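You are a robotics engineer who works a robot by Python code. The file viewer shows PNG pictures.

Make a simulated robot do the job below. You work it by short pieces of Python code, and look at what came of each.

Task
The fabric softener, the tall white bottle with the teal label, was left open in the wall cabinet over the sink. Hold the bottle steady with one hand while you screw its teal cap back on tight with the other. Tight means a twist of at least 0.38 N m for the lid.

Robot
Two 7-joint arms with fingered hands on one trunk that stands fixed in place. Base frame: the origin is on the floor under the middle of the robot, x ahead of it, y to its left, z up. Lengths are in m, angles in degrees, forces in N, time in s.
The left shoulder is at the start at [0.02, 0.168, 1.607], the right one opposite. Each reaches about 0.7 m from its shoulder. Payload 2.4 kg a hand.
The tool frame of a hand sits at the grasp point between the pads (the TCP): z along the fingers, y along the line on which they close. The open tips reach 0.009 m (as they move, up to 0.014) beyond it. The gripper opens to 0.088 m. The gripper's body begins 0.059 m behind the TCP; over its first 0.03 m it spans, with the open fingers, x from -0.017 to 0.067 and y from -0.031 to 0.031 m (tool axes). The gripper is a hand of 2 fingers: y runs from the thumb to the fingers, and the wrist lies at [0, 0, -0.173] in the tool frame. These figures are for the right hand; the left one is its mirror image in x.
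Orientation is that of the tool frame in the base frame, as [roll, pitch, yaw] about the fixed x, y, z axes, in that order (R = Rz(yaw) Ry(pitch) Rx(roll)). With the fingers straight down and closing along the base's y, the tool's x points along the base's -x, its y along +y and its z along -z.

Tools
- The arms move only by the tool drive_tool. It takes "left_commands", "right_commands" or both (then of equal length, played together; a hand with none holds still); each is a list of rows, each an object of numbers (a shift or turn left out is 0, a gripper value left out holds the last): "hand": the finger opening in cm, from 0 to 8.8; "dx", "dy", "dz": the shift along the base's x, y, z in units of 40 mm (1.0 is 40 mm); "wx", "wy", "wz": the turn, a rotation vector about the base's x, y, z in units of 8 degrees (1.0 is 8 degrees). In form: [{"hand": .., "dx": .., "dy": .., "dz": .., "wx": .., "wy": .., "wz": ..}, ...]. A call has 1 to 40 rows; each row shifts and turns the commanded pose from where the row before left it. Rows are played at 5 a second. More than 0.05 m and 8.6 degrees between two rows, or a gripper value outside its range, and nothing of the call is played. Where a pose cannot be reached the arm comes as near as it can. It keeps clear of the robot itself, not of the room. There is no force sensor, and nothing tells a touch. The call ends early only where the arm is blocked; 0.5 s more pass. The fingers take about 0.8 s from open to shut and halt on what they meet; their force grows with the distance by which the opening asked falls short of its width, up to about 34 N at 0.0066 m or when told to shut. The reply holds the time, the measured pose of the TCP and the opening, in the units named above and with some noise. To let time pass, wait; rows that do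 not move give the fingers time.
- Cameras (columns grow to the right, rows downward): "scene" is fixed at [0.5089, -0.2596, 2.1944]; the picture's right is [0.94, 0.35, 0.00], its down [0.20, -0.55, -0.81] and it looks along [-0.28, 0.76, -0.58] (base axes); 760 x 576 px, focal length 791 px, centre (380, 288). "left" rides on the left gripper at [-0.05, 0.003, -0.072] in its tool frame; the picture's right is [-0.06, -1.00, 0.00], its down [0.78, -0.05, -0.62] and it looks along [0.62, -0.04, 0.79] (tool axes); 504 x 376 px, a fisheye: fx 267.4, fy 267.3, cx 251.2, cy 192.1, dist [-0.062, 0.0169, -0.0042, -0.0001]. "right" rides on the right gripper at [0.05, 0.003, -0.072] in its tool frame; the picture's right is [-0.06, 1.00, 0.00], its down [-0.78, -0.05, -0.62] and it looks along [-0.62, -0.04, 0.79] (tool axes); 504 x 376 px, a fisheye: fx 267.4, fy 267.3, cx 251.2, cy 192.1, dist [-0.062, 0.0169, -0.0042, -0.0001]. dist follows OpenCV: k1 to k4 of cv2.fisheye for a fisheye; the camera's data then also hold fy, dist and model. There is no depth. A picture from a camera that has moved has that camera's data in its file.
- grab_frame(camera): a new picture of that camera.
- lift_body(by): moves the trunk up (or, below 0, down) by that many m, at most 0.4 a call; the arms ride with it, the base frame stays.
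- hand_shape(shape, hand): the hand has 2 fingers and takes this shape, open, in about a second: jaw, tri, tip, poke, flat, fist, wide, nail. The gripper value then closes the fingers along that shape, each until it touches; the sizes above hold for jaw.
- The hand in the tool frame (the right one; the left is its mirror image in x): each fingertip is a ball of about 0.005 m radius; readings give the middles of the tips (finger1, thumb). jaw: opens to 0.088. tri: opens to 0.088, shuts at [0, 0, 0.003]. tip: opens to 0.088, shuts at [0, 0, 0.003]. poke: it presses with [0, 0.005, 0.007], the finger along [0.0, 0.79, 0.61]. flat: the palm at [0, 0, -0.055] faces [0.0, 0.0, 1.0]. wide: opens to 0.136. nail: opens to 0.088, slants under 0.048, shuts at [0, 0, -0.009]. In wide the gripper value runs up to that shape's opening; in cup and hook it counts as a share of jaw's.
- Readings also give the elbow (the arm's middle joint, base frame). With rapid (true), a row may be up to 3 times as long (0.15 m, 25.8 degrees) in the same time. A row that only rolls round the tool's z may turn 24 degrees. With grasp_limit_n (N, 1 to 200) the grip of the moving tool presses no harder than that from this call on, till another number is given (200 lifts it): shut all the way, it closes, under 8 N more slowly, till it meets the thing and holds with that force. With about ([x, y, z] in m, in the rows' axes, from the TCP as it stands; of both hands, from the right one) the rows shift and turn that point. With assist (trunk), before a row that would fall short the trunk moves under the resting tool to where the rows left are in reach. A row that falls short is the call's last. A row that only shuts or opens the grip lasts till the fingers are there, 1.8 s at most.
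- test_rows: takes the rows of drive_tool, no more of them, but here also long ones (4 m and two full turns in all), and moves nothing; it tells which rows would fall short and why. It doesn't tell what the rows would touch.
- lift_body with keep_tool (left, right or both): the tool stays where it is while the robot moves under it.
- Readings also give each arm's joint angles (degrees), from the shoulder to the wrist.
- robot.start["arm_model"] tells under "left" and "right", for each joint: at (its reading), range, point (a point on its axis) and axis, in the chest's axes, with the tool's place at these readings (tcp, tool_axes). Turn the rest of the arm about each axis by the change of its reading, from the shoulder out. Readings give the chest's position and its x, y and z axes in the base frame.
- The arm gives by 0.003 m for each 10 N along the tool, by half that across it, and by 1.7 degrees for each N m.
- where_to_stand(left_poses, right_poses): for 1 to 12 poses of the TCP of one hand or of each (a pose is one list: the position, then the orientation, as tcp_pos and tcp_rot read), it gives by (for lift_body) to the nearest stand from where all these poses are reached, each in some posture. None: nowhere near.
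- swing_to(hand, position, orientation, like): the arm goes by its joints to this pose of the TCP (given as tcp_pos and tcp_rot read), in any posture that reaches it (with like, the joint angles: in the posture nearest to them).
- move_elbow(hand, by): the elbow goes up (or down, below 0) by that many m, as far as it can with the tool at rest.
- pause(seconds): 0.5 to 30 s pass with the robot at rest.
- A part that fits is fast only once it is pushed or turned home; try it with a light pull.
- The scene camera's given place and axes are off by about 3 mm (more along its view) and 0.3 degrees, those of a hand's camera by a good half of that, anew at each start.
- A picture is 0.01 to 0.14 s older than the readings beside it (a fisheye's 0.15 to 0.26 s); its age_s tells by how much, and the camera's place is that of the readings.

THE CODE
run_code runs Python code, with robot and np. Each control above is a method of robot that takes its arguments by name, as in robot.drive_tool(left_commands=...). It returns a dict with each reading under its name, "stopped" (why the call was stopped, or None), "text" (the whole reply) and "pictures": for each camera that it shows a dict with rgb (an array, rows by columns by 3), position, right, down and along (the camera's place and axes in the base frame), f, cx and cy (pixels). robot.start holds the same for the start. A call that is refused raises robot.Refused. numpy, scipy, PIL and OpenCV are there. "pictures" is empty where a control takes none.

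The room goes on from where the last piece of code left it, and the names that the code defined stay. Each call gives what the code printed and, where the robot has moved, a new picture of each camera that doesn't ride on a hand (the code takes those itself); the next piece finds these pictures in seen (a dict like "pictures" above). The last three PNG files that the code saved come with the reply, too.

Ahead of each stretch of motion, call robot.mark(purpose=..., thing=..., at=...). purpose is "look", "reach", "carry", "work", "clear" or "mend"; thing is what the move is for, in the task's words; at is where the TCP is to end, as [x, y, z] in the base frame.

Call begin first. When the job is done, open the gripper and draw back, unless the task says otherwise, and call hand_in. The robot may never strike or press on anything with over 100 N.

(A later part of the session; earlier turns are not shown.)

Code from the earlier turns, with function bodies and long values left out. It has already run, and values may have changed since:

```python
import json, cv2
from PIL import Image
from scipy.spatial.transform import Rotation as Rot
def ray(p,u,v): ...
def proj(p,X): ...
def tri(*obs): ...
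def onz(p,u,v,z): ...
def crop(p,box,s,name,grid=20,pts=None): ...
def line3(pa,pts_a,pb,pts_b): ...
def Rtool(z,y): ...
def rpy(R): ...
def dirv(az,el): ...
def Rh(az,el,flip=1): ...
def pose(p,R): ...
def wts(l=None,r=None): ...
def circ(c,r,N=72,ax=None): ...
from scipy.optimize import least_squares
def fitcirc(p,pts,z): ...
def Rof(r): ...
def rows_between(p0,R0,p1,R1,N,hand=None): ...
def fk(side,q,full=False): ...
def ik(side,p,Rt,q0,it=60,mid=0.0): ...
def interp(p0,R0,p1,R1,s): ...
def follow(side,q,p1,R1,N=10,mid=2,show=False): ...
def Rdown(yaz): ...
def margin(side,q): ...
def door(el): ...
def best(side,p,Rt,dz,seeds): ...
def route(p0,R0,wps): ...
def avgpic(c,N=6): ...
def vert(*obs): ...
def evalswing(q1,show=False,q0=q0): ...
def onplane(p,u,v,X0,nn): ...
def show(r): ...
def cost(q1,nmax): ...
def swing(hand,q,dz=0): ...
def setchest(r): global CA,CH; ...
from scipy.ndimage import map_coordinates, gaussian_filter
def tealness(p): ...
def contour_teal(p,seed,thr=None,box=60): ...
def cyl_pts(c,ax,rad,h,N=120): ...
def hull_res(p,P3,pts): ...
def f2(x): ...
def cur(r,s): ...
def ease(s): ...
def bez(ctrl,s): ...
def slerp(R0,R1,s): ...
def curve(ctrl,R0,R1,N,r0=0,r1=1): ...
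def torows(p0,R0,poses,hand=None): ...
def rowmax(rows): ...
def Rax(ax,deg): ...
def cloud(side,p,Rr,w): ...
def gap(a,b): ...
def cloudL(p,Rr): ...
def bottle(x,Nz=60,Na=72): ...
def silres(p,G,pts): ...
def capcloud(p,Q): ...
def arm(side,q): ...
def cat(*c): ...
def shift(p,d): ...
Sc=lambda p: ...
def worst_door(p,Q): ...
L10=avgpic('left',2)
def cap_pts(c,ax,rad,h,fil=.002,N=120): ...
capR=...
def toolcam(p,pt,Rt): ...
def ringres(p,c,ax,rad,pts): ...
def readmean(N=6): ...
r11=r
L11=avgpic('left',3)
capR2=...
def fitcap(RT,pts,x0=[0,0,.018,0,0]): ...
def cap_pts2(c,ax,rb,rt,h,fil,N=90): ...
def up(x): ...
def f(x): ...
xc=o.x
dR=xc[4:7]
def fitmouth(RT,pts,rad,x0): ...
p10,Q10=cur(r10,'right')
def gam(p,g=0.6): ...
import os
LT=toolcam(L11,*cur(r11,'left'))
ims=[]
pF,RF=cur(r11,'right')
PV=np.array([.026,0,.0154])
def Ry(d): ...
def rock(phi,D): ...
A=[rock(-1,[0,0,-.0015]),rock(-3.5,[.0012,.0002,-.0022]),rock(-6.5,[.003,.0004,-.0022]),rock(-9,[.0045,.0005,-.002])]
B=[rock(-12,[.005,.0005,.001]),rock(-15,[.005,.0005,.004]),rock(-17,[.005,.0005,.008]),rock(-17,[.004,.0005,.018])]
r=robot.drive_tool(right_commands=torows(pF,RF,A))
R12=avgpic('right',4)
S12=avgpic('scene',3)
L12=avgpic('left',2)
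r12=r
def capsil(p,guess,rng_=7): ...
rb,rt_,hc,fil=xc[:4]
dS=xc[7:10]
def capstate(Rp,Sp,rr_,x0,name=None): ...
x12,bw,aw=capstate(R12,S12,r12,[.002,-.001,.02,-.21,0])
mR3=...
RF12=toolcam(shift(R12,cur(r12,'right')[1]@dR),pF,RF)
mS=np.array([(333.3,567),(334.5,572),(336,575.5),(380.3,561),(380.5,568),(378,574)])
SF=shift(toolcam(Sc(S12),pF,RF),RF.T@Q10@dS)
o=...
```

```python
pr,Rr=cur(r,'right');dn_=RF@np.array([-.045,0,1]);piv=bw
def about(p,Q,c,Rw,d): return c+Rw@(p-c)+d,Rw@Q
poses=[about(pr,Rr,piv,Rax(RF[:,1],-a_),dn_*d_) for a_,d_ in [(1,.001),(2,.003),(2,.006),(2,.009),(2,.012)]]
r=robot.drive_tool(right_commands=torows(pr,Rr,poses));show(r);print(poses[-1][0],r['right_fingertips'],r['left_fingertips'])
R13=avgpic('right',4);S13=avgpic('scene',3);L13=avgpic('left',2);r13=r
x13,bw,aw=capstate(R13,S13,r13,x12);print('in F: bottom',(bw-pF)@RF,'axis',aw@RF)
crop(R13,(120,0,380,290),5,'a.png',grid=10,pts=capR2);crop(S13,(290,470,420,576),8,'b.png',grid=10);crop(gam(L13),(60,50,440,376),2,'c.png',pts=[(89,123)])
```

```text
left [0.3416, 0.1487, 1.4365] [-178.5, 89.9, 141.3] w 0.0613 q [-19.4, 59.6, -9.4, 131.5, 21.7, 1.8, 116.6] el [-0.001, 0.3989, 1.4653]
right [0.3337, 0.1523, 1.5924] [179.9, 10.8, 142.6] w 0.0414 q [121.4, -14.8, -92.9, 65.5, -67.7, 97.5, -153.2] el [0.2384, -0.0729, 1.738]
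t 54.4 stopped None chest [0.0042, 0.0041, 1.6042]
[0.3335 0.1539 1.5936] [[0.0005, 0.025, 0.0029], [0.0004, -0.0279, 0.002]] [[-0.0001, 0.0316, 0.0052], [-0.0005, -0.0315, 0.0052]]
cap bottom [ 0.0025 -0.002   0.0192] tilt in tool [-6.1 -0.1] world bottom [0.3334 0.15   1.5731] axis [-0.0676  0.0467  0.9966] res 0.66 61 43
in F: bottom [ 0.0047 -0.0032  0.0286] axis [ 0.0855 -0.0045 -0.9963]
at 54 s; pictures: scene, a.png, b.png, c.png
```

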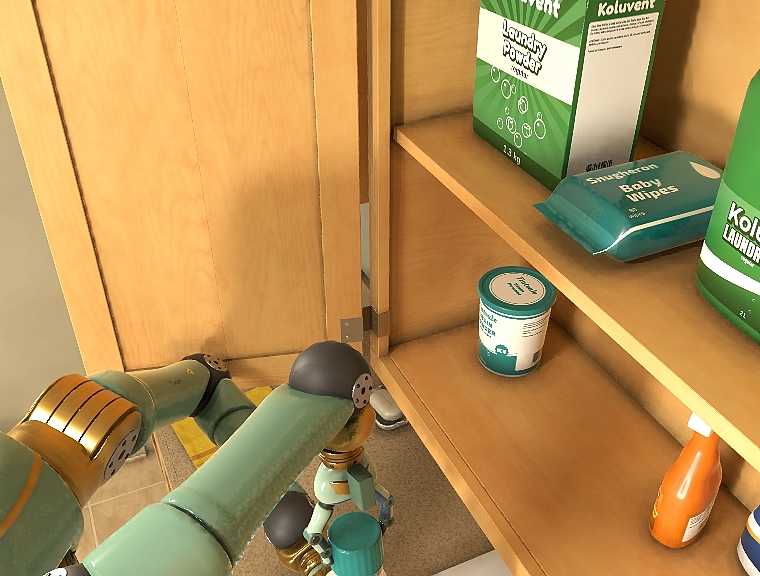

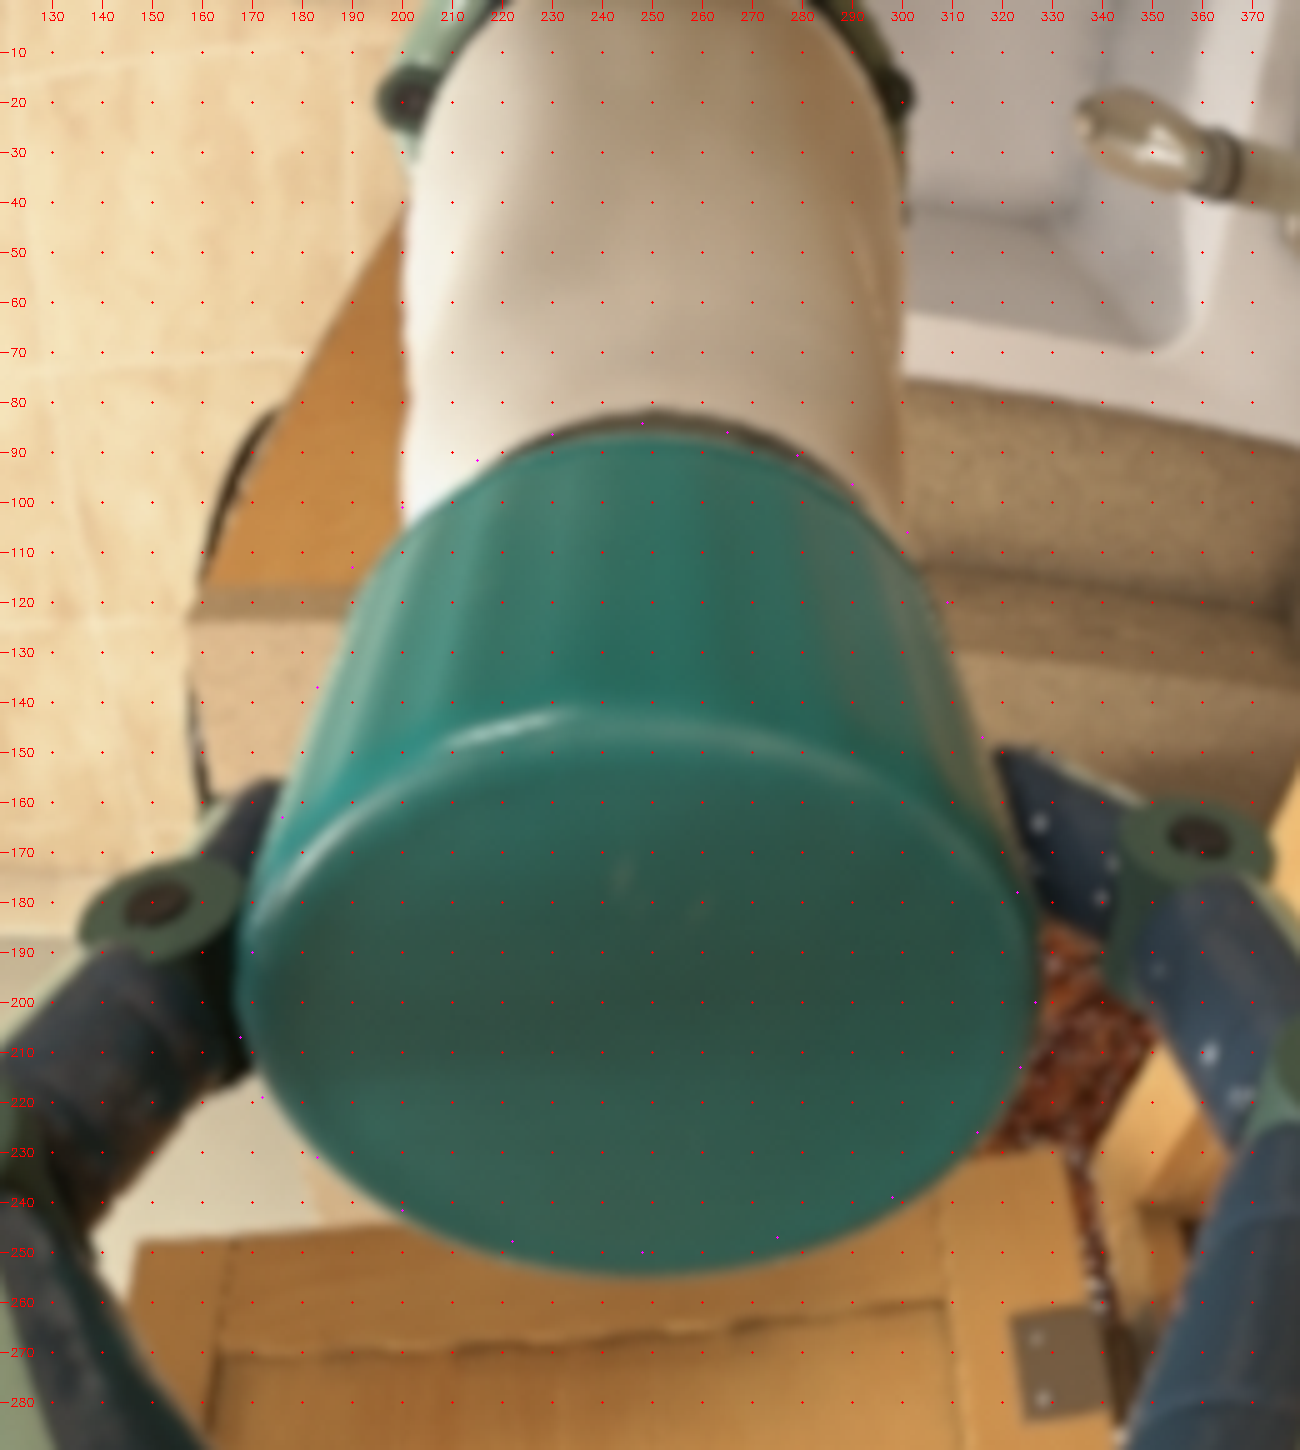

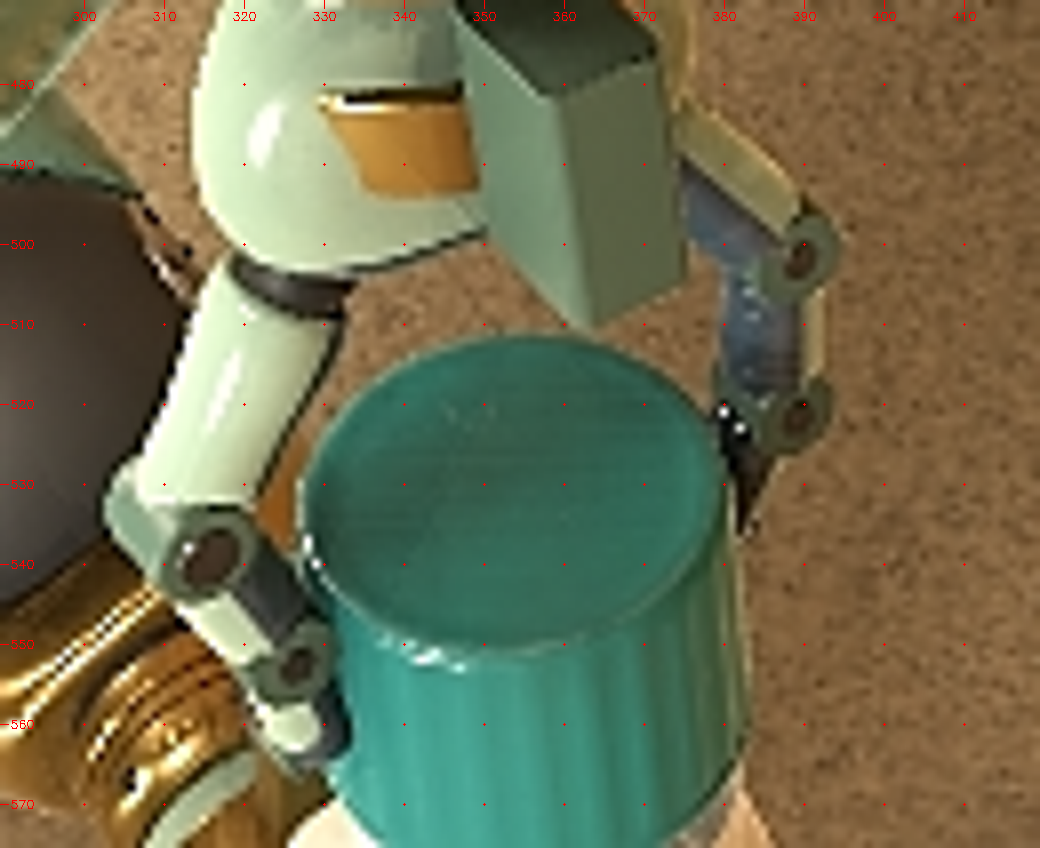

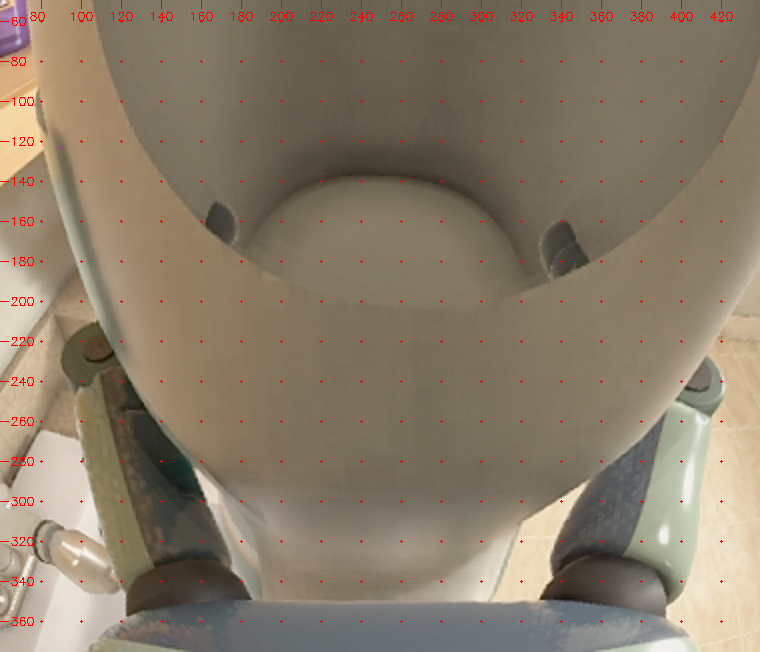

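```python
pr,Rr=cur(r,'right');tipm=np.array([.0004,-.0012,.003]);c0=pr+Rr@tipm
AX=np.array([.3392,.1482]);c1=np.r_[AX,c0[2]-.006];Q1=Rdown(52.5);print(c0,c1)
poses=[]
for s in (.12,.35,.62,.86,1):
    Q=slerp(Rr,Q1,s);poses.append((c0+(c1-c0)*s-Q@tipm,Q))
robot.mark(purpose='carry',thing='teal cap',at=[float(x) for x in poses[-1][0]])
r=robot.drive_tool(right_commands=torows(pr,Rr,poses));show(r);print(poses[-1][0],r['right_fingertips'],r['left_fingertips'])
R14=avgpic('right',4);S14=avgpic('scene',3);L14=avgpic('left',2);r14=r
x14,bw,aw=capstate(R14,S14,r14,[.001,-.001,.019,-.03,0]);print('in F: bottom',(bw-pF)@RF,'axis',aw@RF)
crop(R14,(120,0,380,290),5,'a.png',grid=10,pts=capR);crop(S14,(290,470,420,576),8,'b.png',grid=10);crop(gam(L14),(60,50,440,376),2,'c.png',pts=[(89,123),(93,99)])
```

```text
[0.3331 0.1512 1.5894] [0.3392 0.1482 1.5834]
left [0.3418, 0.1483, 1.4365] [-169.0, 89.7, 150.9] w 0.0613 q [-19.5, 59.6, -9.4, 131.5, 21.7, 1.8, 116.6] el [-0.001, 0.3989, 1.4653]
right [0.3395, 0.1486, 1.5861] [-180.0, -0.1, 142.1] w 0.0415 q [116.5, -11.3, -90.3, 63.5, -64.2, 96.3, -156.0] el [0.2523, -0.086, 1.7199]
t 55.7 stopped None chest [0.0046, 0.0036, 1.6042]
[0.3402 0.1489 1.5864] [[0.0005, 0.025, 0.0029], [0.0004, -0.0279, 0.002]] [[-0.0001, 0.0316, 0.0052], [-0.0005, -0.0315, 0.0052]]
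cap bottom [ 0.0008 -0.0011  0.019 ] tilt in tool [-3.8 -0.7] world bottom [0.3382 0.1483 1.5671] axis [ 0.0464 -0.0517  0.9976] res 0.4 60 18
in F: bottom [-0.0001 -0.0017  0.0346] axis [-0.0649 -0.0124 -0.9978]
at 56 s; pictures: scene, a.png, b.png, c.png
```

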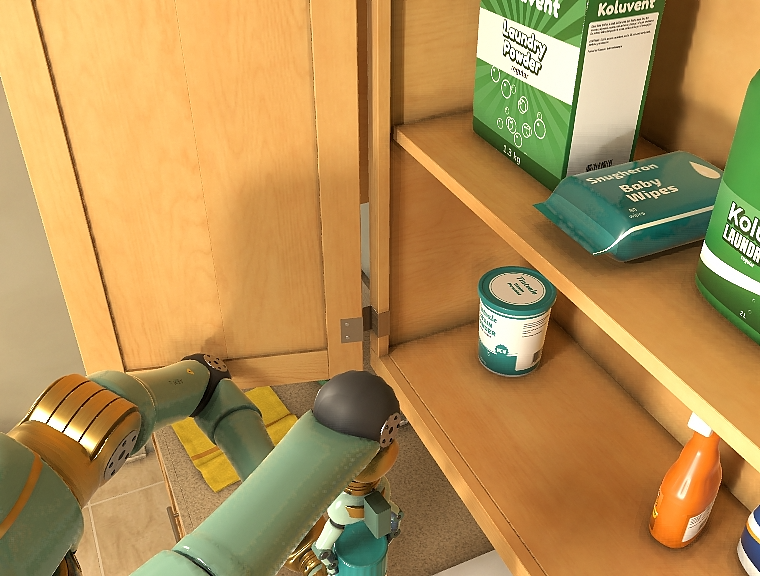

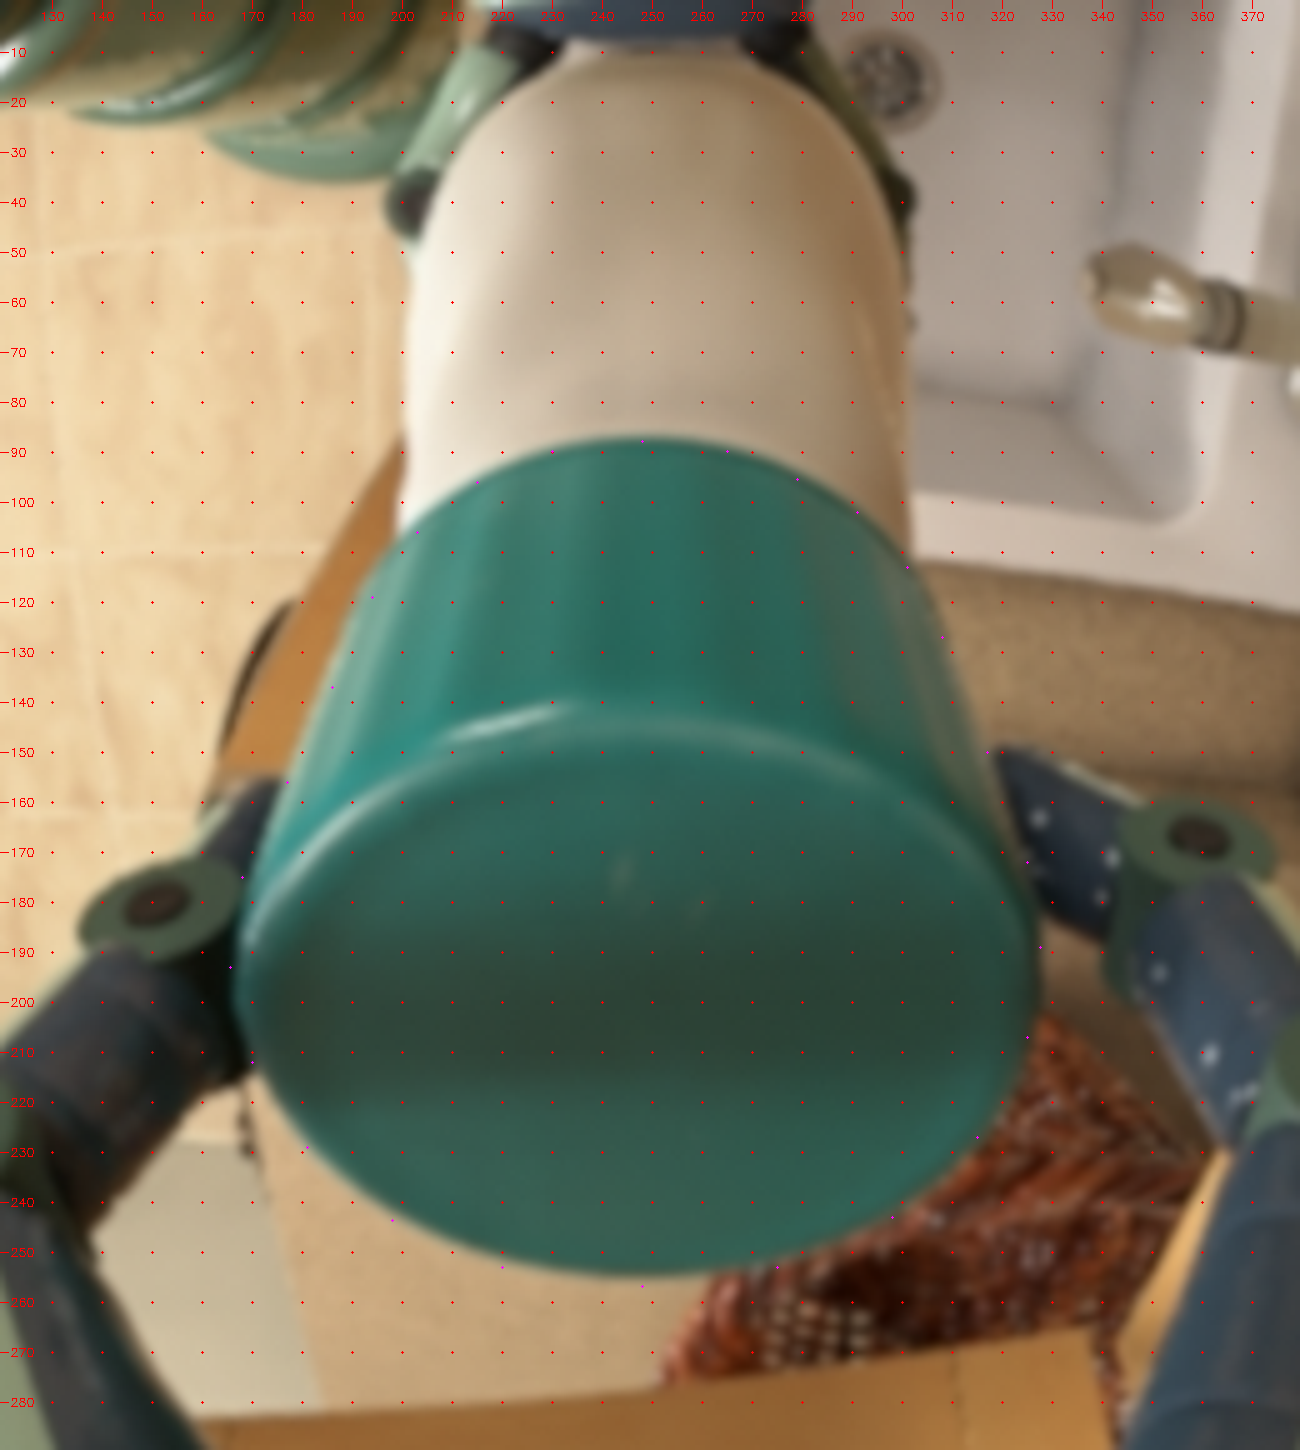

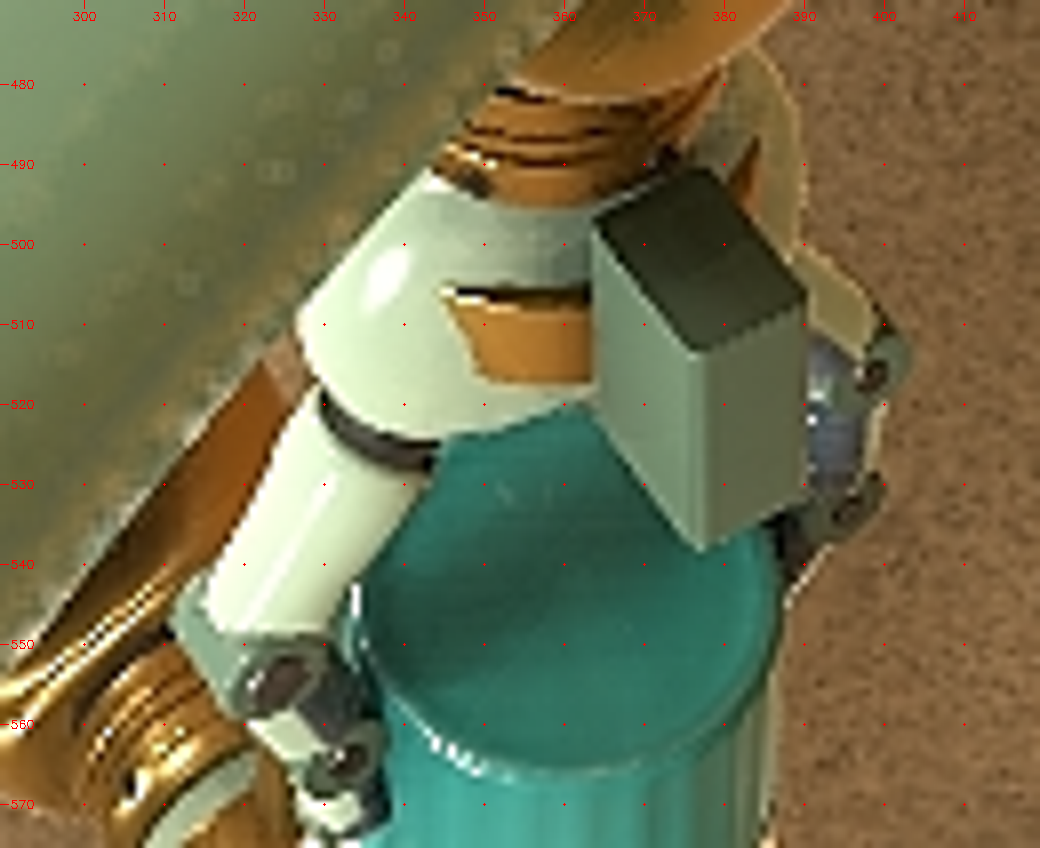

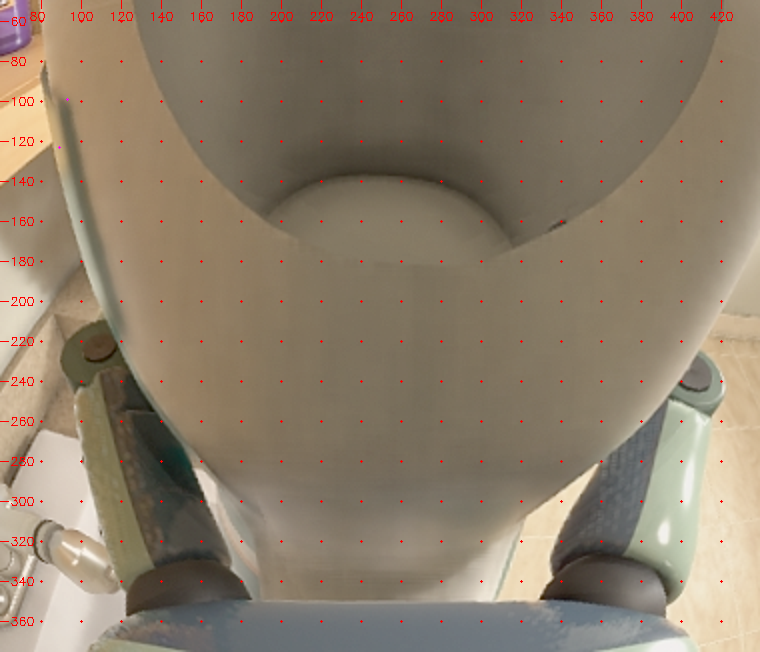

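```python
def camstate(N=8):
    out={}
    for s in ('left','right'):
        ps=[robot.grab_frame(camera=s)['pictures'][s] for _ in range(N)]
        Rm=Rot.from_matrix([np.c_[p['right'],p['down'],p['along']] for p in ps]);m=Rm.mean()
        out[s]=(np.mean([p['position'] for p in ps],0),m,np.std([p['position'] for p in ps],0),np.degrees((Rm*m.inv()).as_rotvec()).std(0))
    return out
def dstate(a,b):
    for s in ('left','right'): print(s,'cam shift mm',((b[s][0]-a[s][0])*1000).round(2),'turn deg',np.degrees((b[s][1]*a[s][1].inv()).as_rotvec()).round(2))
c14=camstate(12);print({s:(c14[s][2],c14[s][3]) for s in c14})
r=robot.drive_tool(right_commands=[dict(dz=-.002/.04),dict(dz=-.003/.04),dict(dz=-.002/.04)]);show(r);print(r['right_fingertips'],r['left_fingertips'])
c15=camstate(12);dstate(c14,c15)
R15=avgpic('right',4);S15=avgpic('scene',3);L15=avgpic('left',2);r15=r
x15,bw,aw=capstate(R15,S15,r15,x14)
crop(R15,(120,0,380,290),5,'a.png',grid=10,pts=capR);crop(gam(L15),(60,50,440,376),2,'c.png',pts=[(89,123),(93,99)])
```

```text
{'left': (array([0., 0., 0.]), array([0., 0., 0.])), 'right': (array([0., 0., 0.]), array([0., 0., 0.]))}
left [0.3416, 0.1487, 1.4363] [-166.5, 89.8, 153.3] w 0.0613 q [-19.5, 59.6, -9.4, 131.5, 21.7, 1.8, 116.6] el [-0.001, 0.3989, 1.4653]
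right [0.3402, 0.1491, 1.5798] [-180.0, 0.1, 142.2] w 0.0415 q [115.8, -11.1, -90.8, 64.5, -64.7, 95.5, -155.5] el [0.2563, -0.0898, 1.7193]
t 56.9 stopped None chest [0.0043, 0.004, 1.6042]
[[0.0005, 0.025, 0.0029], [0.0004, -0.0279, 0.002]] [[-0.0001, 0.0316, 0.0052], [-0.0005, -0.0315, 0.0052]]
left cam shift mm [-0.3  0.4 -0.2] turn deg [-0.    0.02  0.01]
right cam shift mm [-1.4  0.7 -7.2] turn deg [-0.   -0.26  0.02]
cap bottom [ 0.0017 -0.0018  0.0197] tilt in tool [-1.7 -0.9] world bottom [0.3378 0.1487 1.5601] axis [ 0.0124 -0.0292  0.9995] res 0.45 60 17
at 57 s; pictures: scene, a.png, c.png
```

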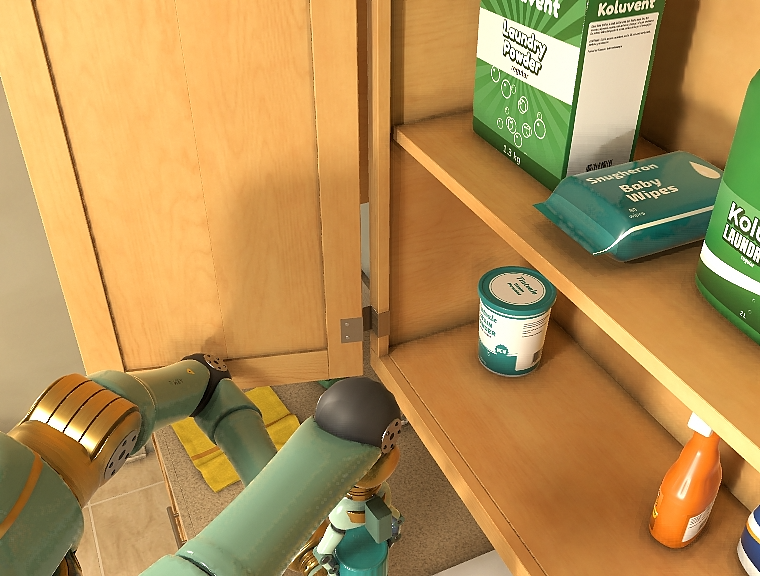

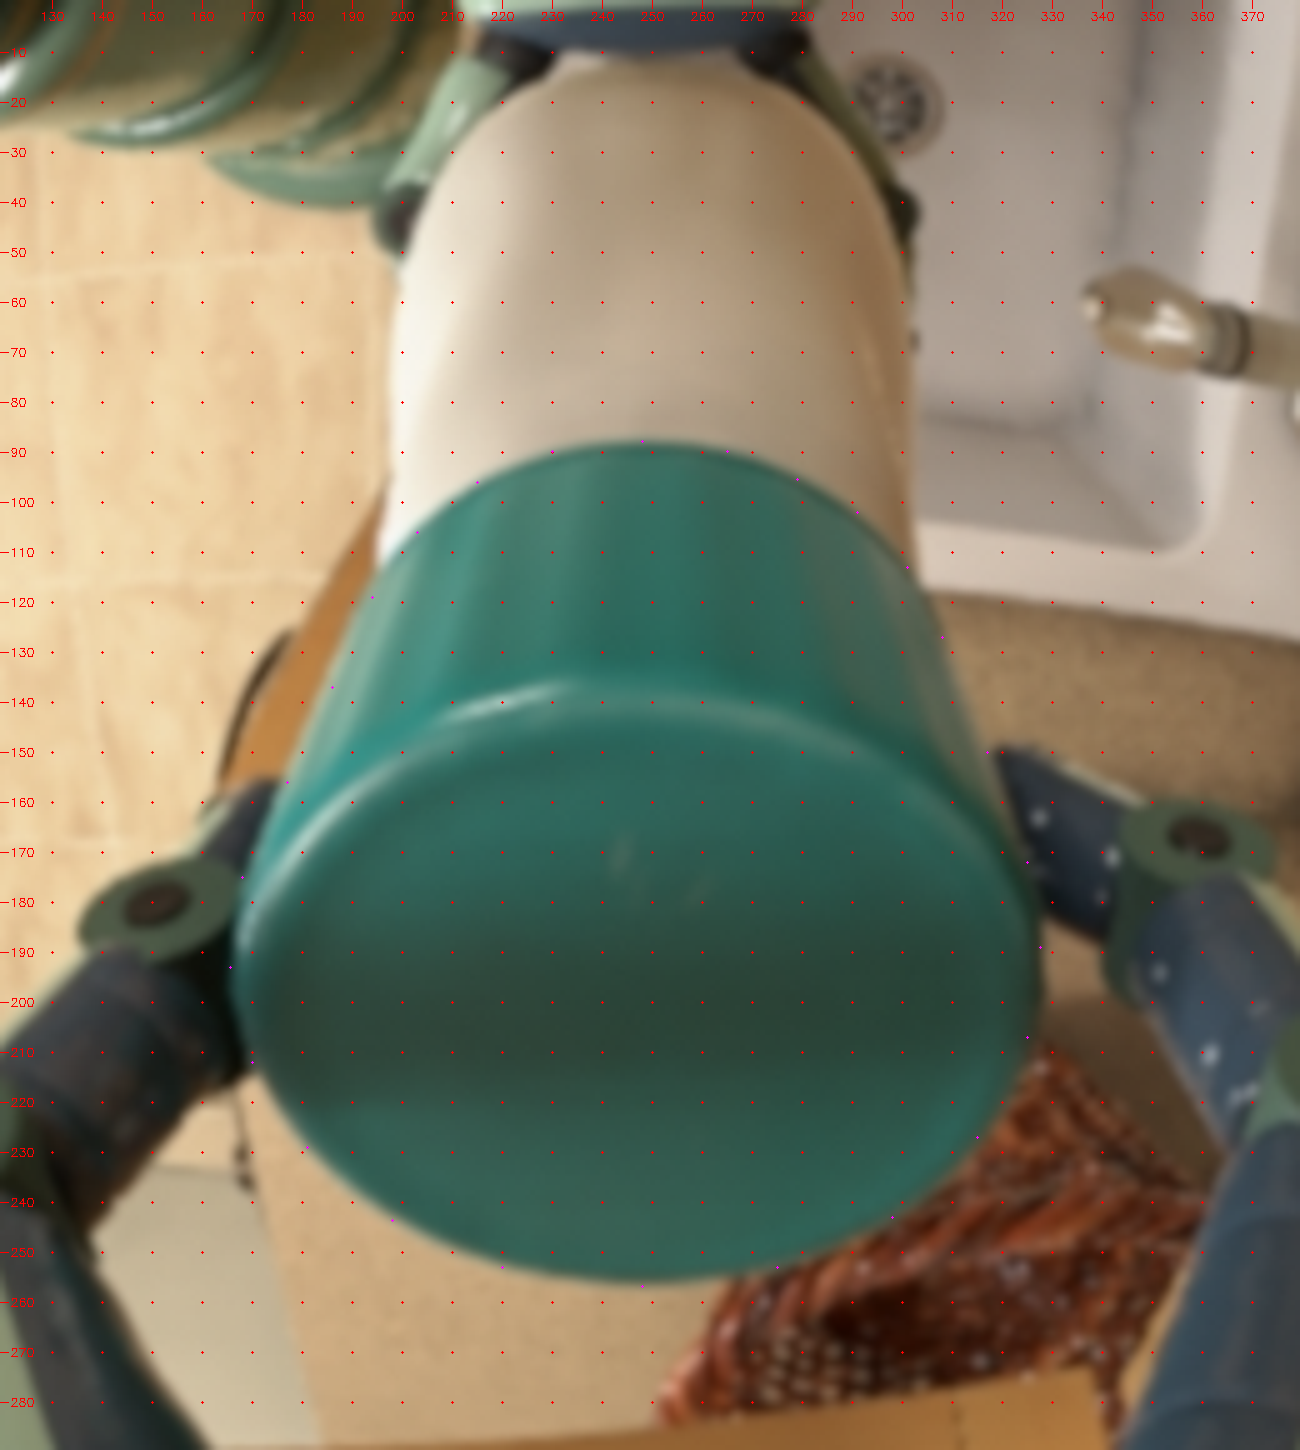

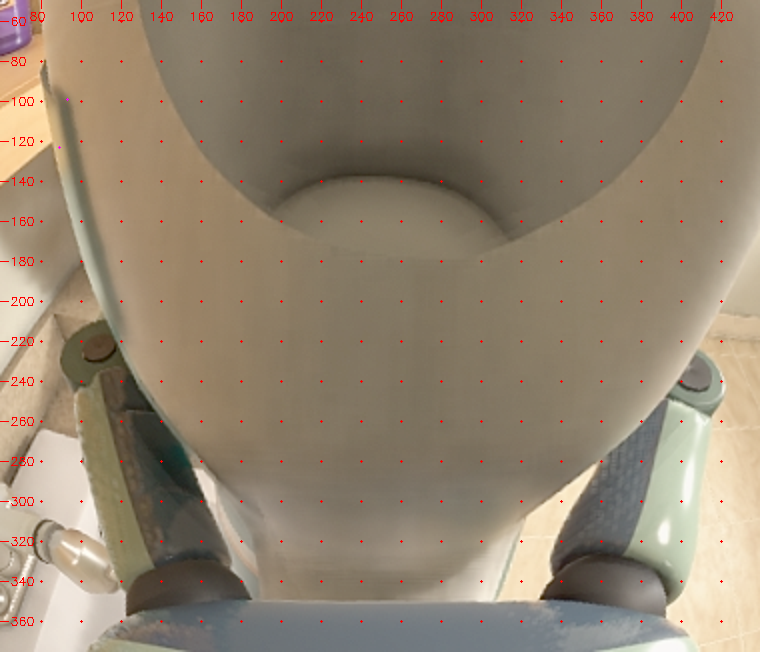

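```python
Lref=avgpic('left',6);Rref=avgpic('right',6)
pr,Rr=cur(r,'right');tipm=np.array([.0005,-.0013,.003]);c0=pr+Rr@tipm
def turn(pr,Rr,angles,dzs):
    c0=pr+Rr@tipm
    return [about(pr,Rr,c0,Rax([0,0,1],-a_),np.array([0,0,-d_])) for a_,d_ in zip(angles,dzs)]
ang=np.r_[0,0,np.cumsum([3,6]+[8.5]*30+[7,4])];dzs=np.r_[.0012,.002,.002+.0015*ang[2:]/ang[-1]]
poses=turn(pr,Rr,ang,dzs);rows=torows(pr,Rr,poses);print(len(rows),ang[-1],rowmax(rows))
tx=robot.test_rows(right_commands=rows)['text'];print(tx)
if 'every row is in reach' in tx:
    robot.mark(purpose='work',thing='teal cap',at=[float(x) for x in poses[-1][0]])
    r=robot.drive_tool(right_commands=rows,grasp_limit_n=20);show(r);print(poses[-1][0],r['right_fingertips'],r['left_fingertips'])
    R16=avgpic('right',6);S16=avgpic('scene',3);L16=avgpic('left',6);r16=r
    crop(R16,(0,0,504,376),3,'a.png',grid=20,pts=capR);crop(S16,(290,470,420,576),8,'b.png',grid=10);crop(gam(L16),(0,0,504,376),2,'c.png',pts=[(89,123),(93,99)])
```

```text
36 275.0 (np.float64(0.0012), np.float64(8.5))
every row is in reach
right fingertips at the last pose, as now bent (base frame): [[0.32, 0.167, 1.575], [0.359, 0.131, 1.575]]
left [0.3416, 0.1486, 1.4367] [-106.1, 89.6, -147.0] w 0.0584 q [-18.9, 60.6, -10.2, 131.0, 22.1, 2.9, 117.2] el [0.001, 0.4023, 1.466]
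right [0.3376, 0.1513, 1.5772] [179.9, -0.1, -132.2] w 0.0414 q [132.7, -15.2, -116.0, 65.0, -36.1, 80.6, 107.5] el [0.2156, -0.0714, 1.7697]
t 64.4 stopped None chest [0.0043, 0.0039, 1.6061]
[0.3384 0.1496 1.5763] [[-0.0003, 0.0263, 0.0032], [0.0006, -0.0264, 0.0021]] [[0.0005, 0.0327, 0.0047], [0.0006, -0.0317, 0.0012]]
at 64 s; pictures: scene, a.png, b.png, c.png
```

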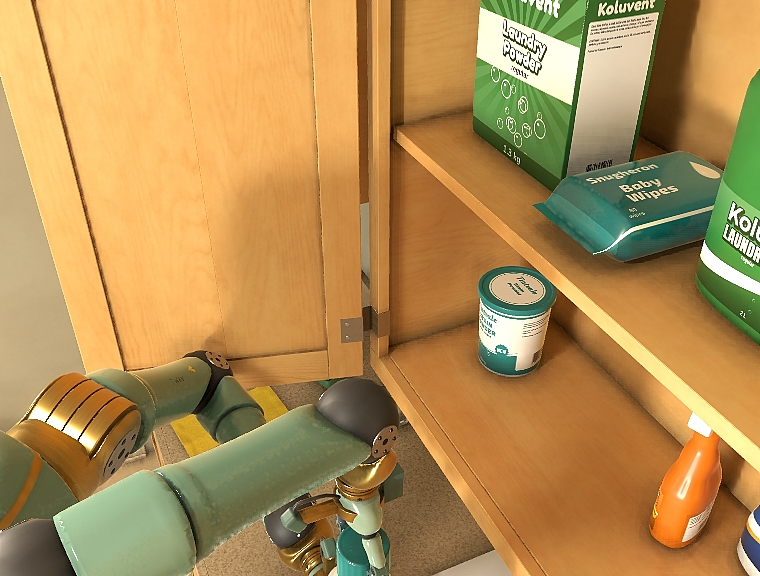

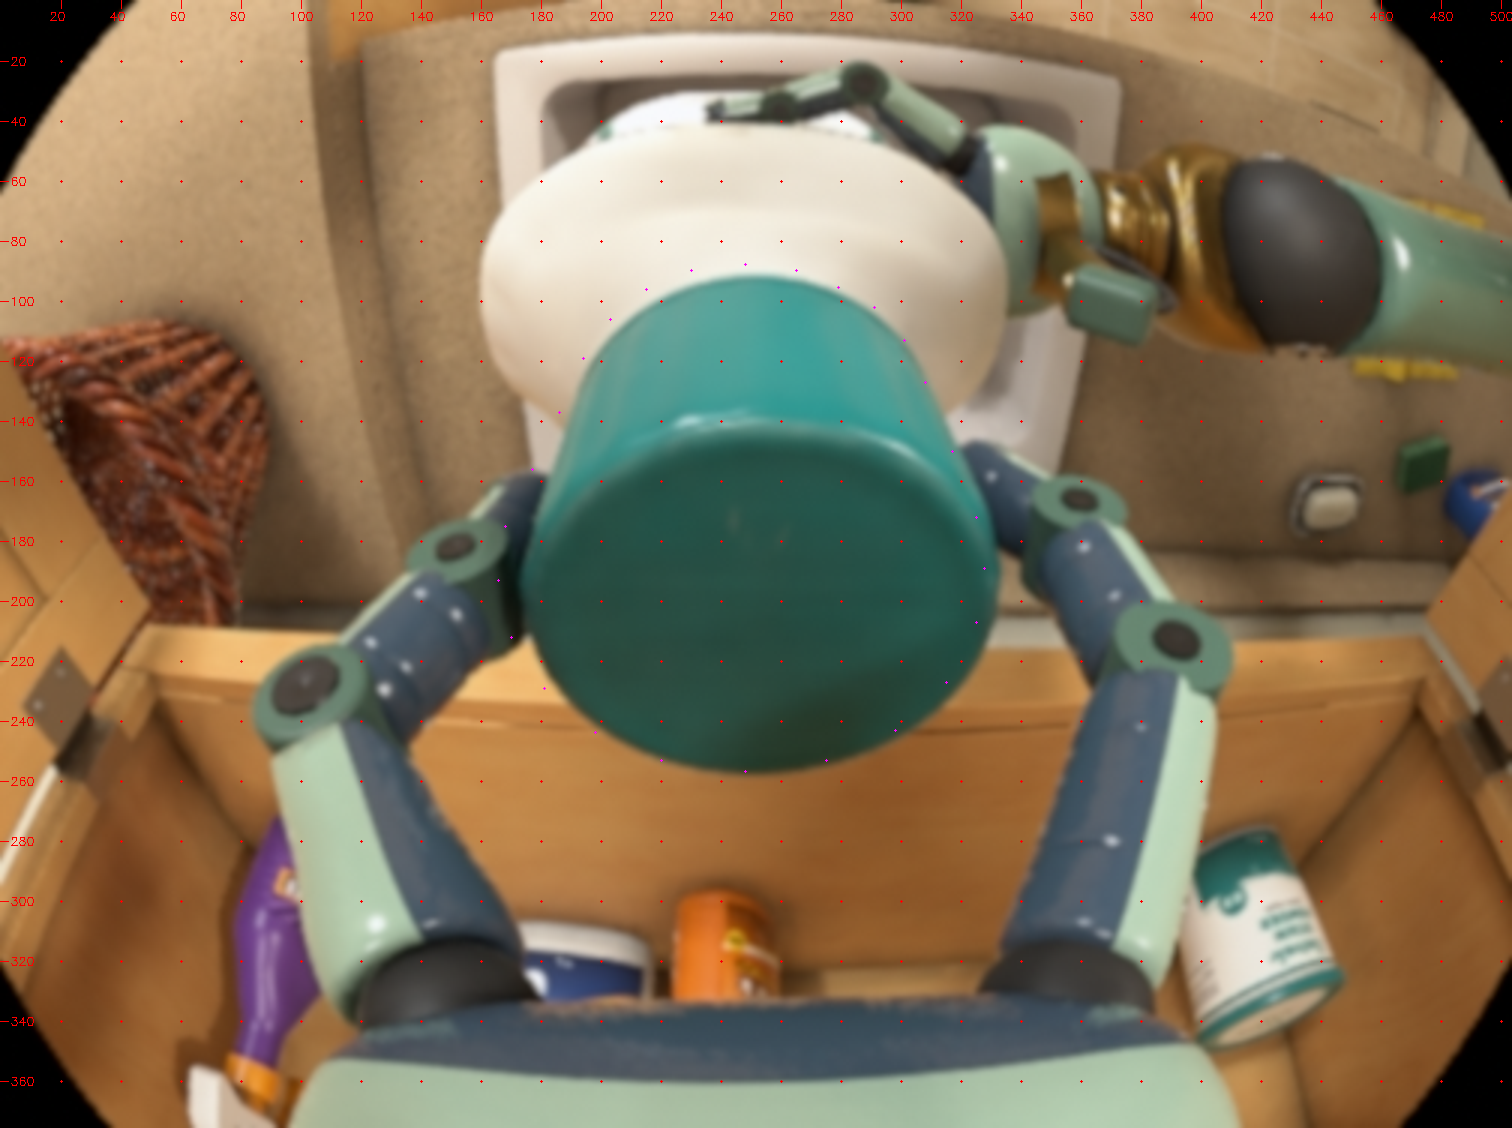

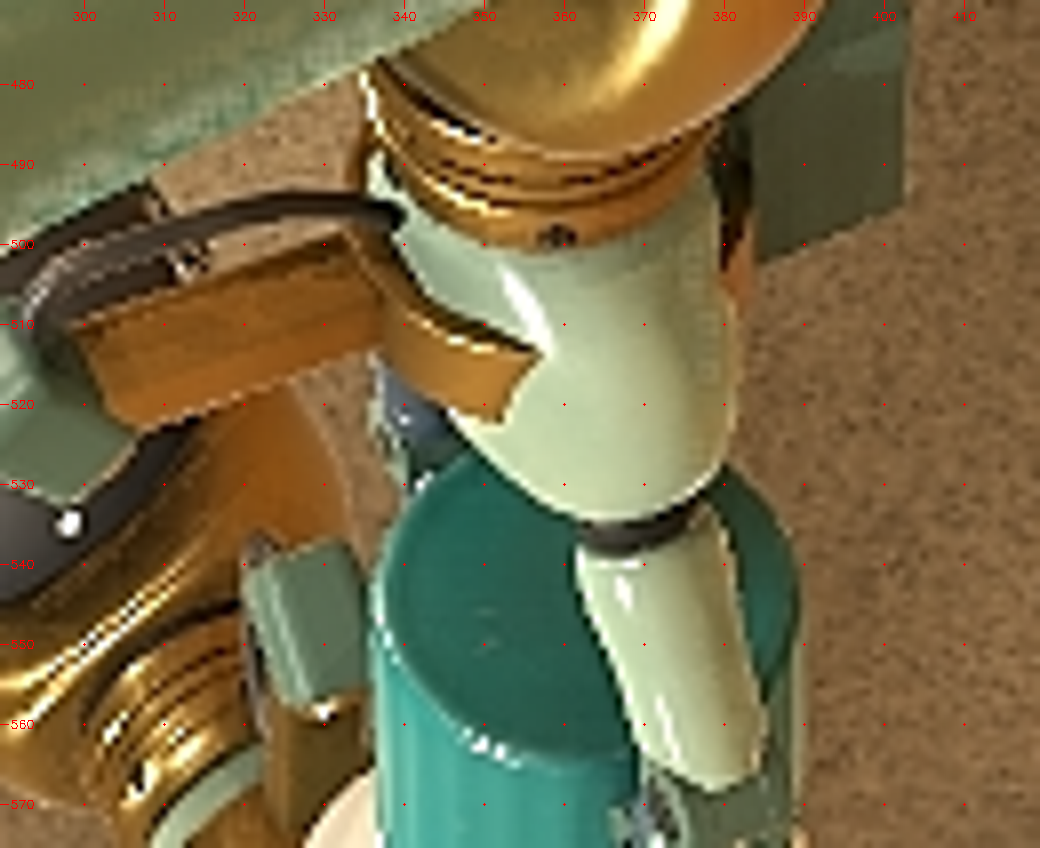

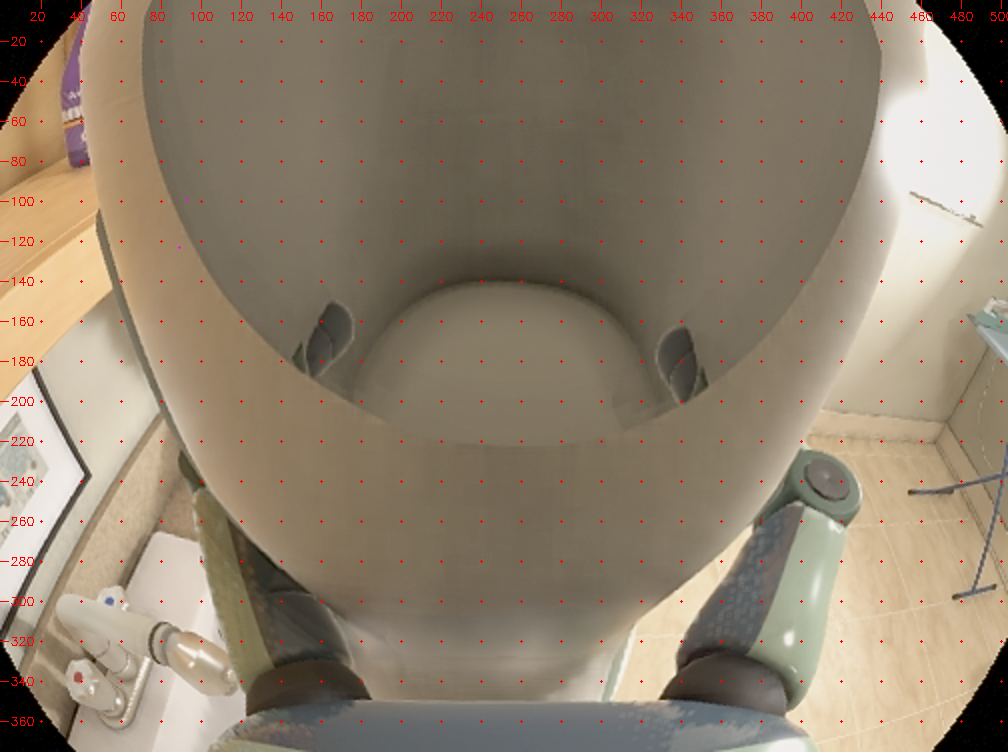

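```python
def flow(pa,pb,pts,h=9):
    A=cv2.cvtColor(pa['rgb'],cv2.COLOR_RGB2GRAY);B=cv2.cvtColor(pb['rgb'],cv2.COLOR_RGB2GRAY);out=[]
    for u,v in pts:
        T_=cv2.resize(A[v-h:v+h+1,u-h:u+h+1].astype(np.float32),None,fx=8,fy=8,interpolation=cv2.INTER_CUBIC);m=8
        W=cv2.resize(B[v-h-m:v+h+m+1,u-h-m:u+h+m+1].astype(np.float32),None,fx=8,fy=8,interpolation=cv2.INTER_CUBIC)
        c=cv2.matchTemplate(W,T_,cv2.TM_CCOEFF_NORMED);j,i=np.unravel_index(c.argmax(),c.shape);out.append((i/8-m,j/8-m,c.max()))
    return np.array(out)
FP=[(36,238),(57,300),(40,338),(470,104),(464,246),(484,292),(468,213),(22,196),(455,350),(482,158)]
def leftturn(pa,pb):
    F=flow(pa,pb,FP);ok=F[:,2]>.85
    da=np.array([ray(pa,*q)[1] for q in FP]);db=np.array([ray(pa,*(np.array(q)+f_[:2]))[1] for q,f_ in zip(FP,F)])
    Rr_,rs=Rot.align_vectors(da[ok],db[ok]);rv=np.degrees(Rr_.as_rotvec())
    print('flow',F.round(2).tolist());print('left hand turned by',rv.round(2),'n',ok.sum(),'rss deg',round(np.degrees(rs),2),'-> torque N m',round(-rv[2]/1.7,2));return rv
leftturn(Lref,L16)
def yawof(Ra,Rb): return np.degrees(Rot.from_matrix(Rb@Ra.T).as_rotvec()).round(2)
print('left by readings',yawof(cur(r15,'left')[1],cur(r16,'left')[1]),'right vs aim',yawof(poses[-1][1],cur(r16,'right')[1]))
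ims=[]
for p in (Rref,R16):
    q=dict(p);g=p['rgb'][...,1].astype(np.float32);g=g-cv2.GaussianBlur(g,(0,0),7);q['rgb']=np.repeat(np.clip(128+g*14,0,255).astype(np.uint8)[...,None],3,2)
    crop(q,(160,80,340,265),4,'t.png',grid=20);ims.append(np.array(Image.open('t.png')))
Image.fromarray(np.concatenate(ims,1)).save('a.png');os.remove('t.png')
```

```text
flow [[-2.62, 1.25, 0.99], [-2.12, 1.25, 0.97], [-1.75, 1.62, 0.98], [-5.88, -2.0, 0.84], [-3.0, -1.25, 0.99], [-2.38, -1.5, 0.95], [-3.25, -1.12, 0.96], [-3.0, 0.88, 1.0], [-2.0, -1.5, 0.95], [-3.25, -1.12, 0.99]]
left hand turned by [-0.19  0.13 -0.76] n 9 rss deg 0.13 -> torque N m 0.45
left by readings [-0.31  0.16 -0.7 ] right vs aim [-0.08  0.21  0.6 ]
at 64 s; pictures: a.png
```

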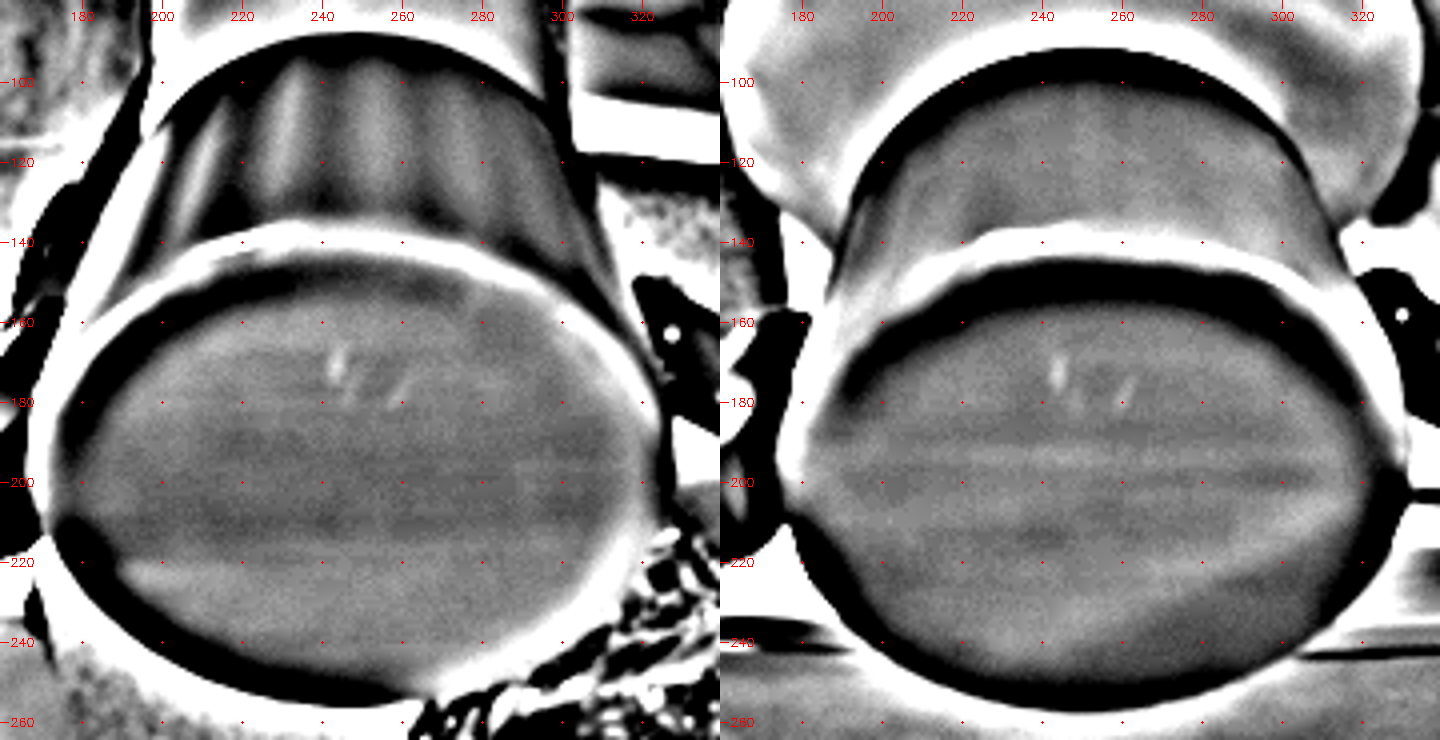

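```python
aim=poses[-1][1]
rows=[dict(hand=0.0)]+[dict(wz=-a_/8) for a_ in (3,3,2)];aim=Rax([0,0,1],-8)@aim
r=robot.drive_tool(right_commands=rows,grasp_limit_n=200);show(r);print(r['right_fingertips'],r['left_fingertips'])
R17=avgpic('right',6);L17=avgpic('left',6);r17=r
leftturn(Lref,L17);print('left by readings',yawof(cur(r15,'left')[1],cur(r,'left')[1]),'right vs aim',yawof(aim,cur(r,'right')[1]))
def marks(ps,name):
    ims=[]
    for p in ps:
        q=dict(p);g=p['rgb'][...,1].astype(np.float32);g=g-cv2.GaussianBlur(g,(0,0),7);q['rgb']=np.repeat(np.clip(128+g*14,0,255).astype(np.uint8)[...,None],3,2)
        crop(q,(160,80,340,265),4,'t.png',grid=20);ims.append(np.array(Image.open('t.png')))
    Image.fromarray(np.concatenate(ims,1)).save(name);os.remove('t.png')
marks((R16,R17),'a.png');crop(R17,(0,0,504,376),3,'b.png');crop(gam(L17),(0,0,504,376),2,'c.png')
```

```text
left [0.3414, 0.1486, 1.4366] [-110.1, 89.5, -151.3] w 0.0583 q [-18.8, 61.0, -10.4, 130.8, 22.2, 3.2, 117.3] el [0.0014, 0.4011, 1.4697]
right [0.3372, 0.1515, 1.5767] [179.9, -0.1, -139.8] w 0.0399 q [133.5, -15.6, -117.2, 65.1, -34.6, 80.0, 114.4] el [0.2154, -0.0696, 1.7744]
t 65.5 stopped None chest [0.0043, 0.004, 1.6063]
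[[0.0008, 0.0248, 0.0037], [0.0006, -0.0264, 0.0021]] [[0.0005, 0.0327, 0.0047], [0.0006, -0.0317, 0.0012]]
flow [[-3.75, 1.5, 0.99], [-3.0, 1.5, 0.97], [-2.38, 1.88, 0.98], [-2.75, -0.12, 0.82], [-4.0, -1.5, 0.98], [-3.38, -2.0, 0.95], [-4.25, -1.38, 0.96], [-4.0, 1.12, 0.99], [-2.88, -2.0, 0.98], [-4.75, -1.62, 0.98]]
left hand turned by [-0.27  0.21 -1.02] n 9 rss deg 0.18 -> torque N m 0.6
left by readings [-0.34  0.26 -1.  ] right vs aim [-0.05  0.22  1.  ]
at 65 s; pictures: scene, a.png, b.png, c.png
```

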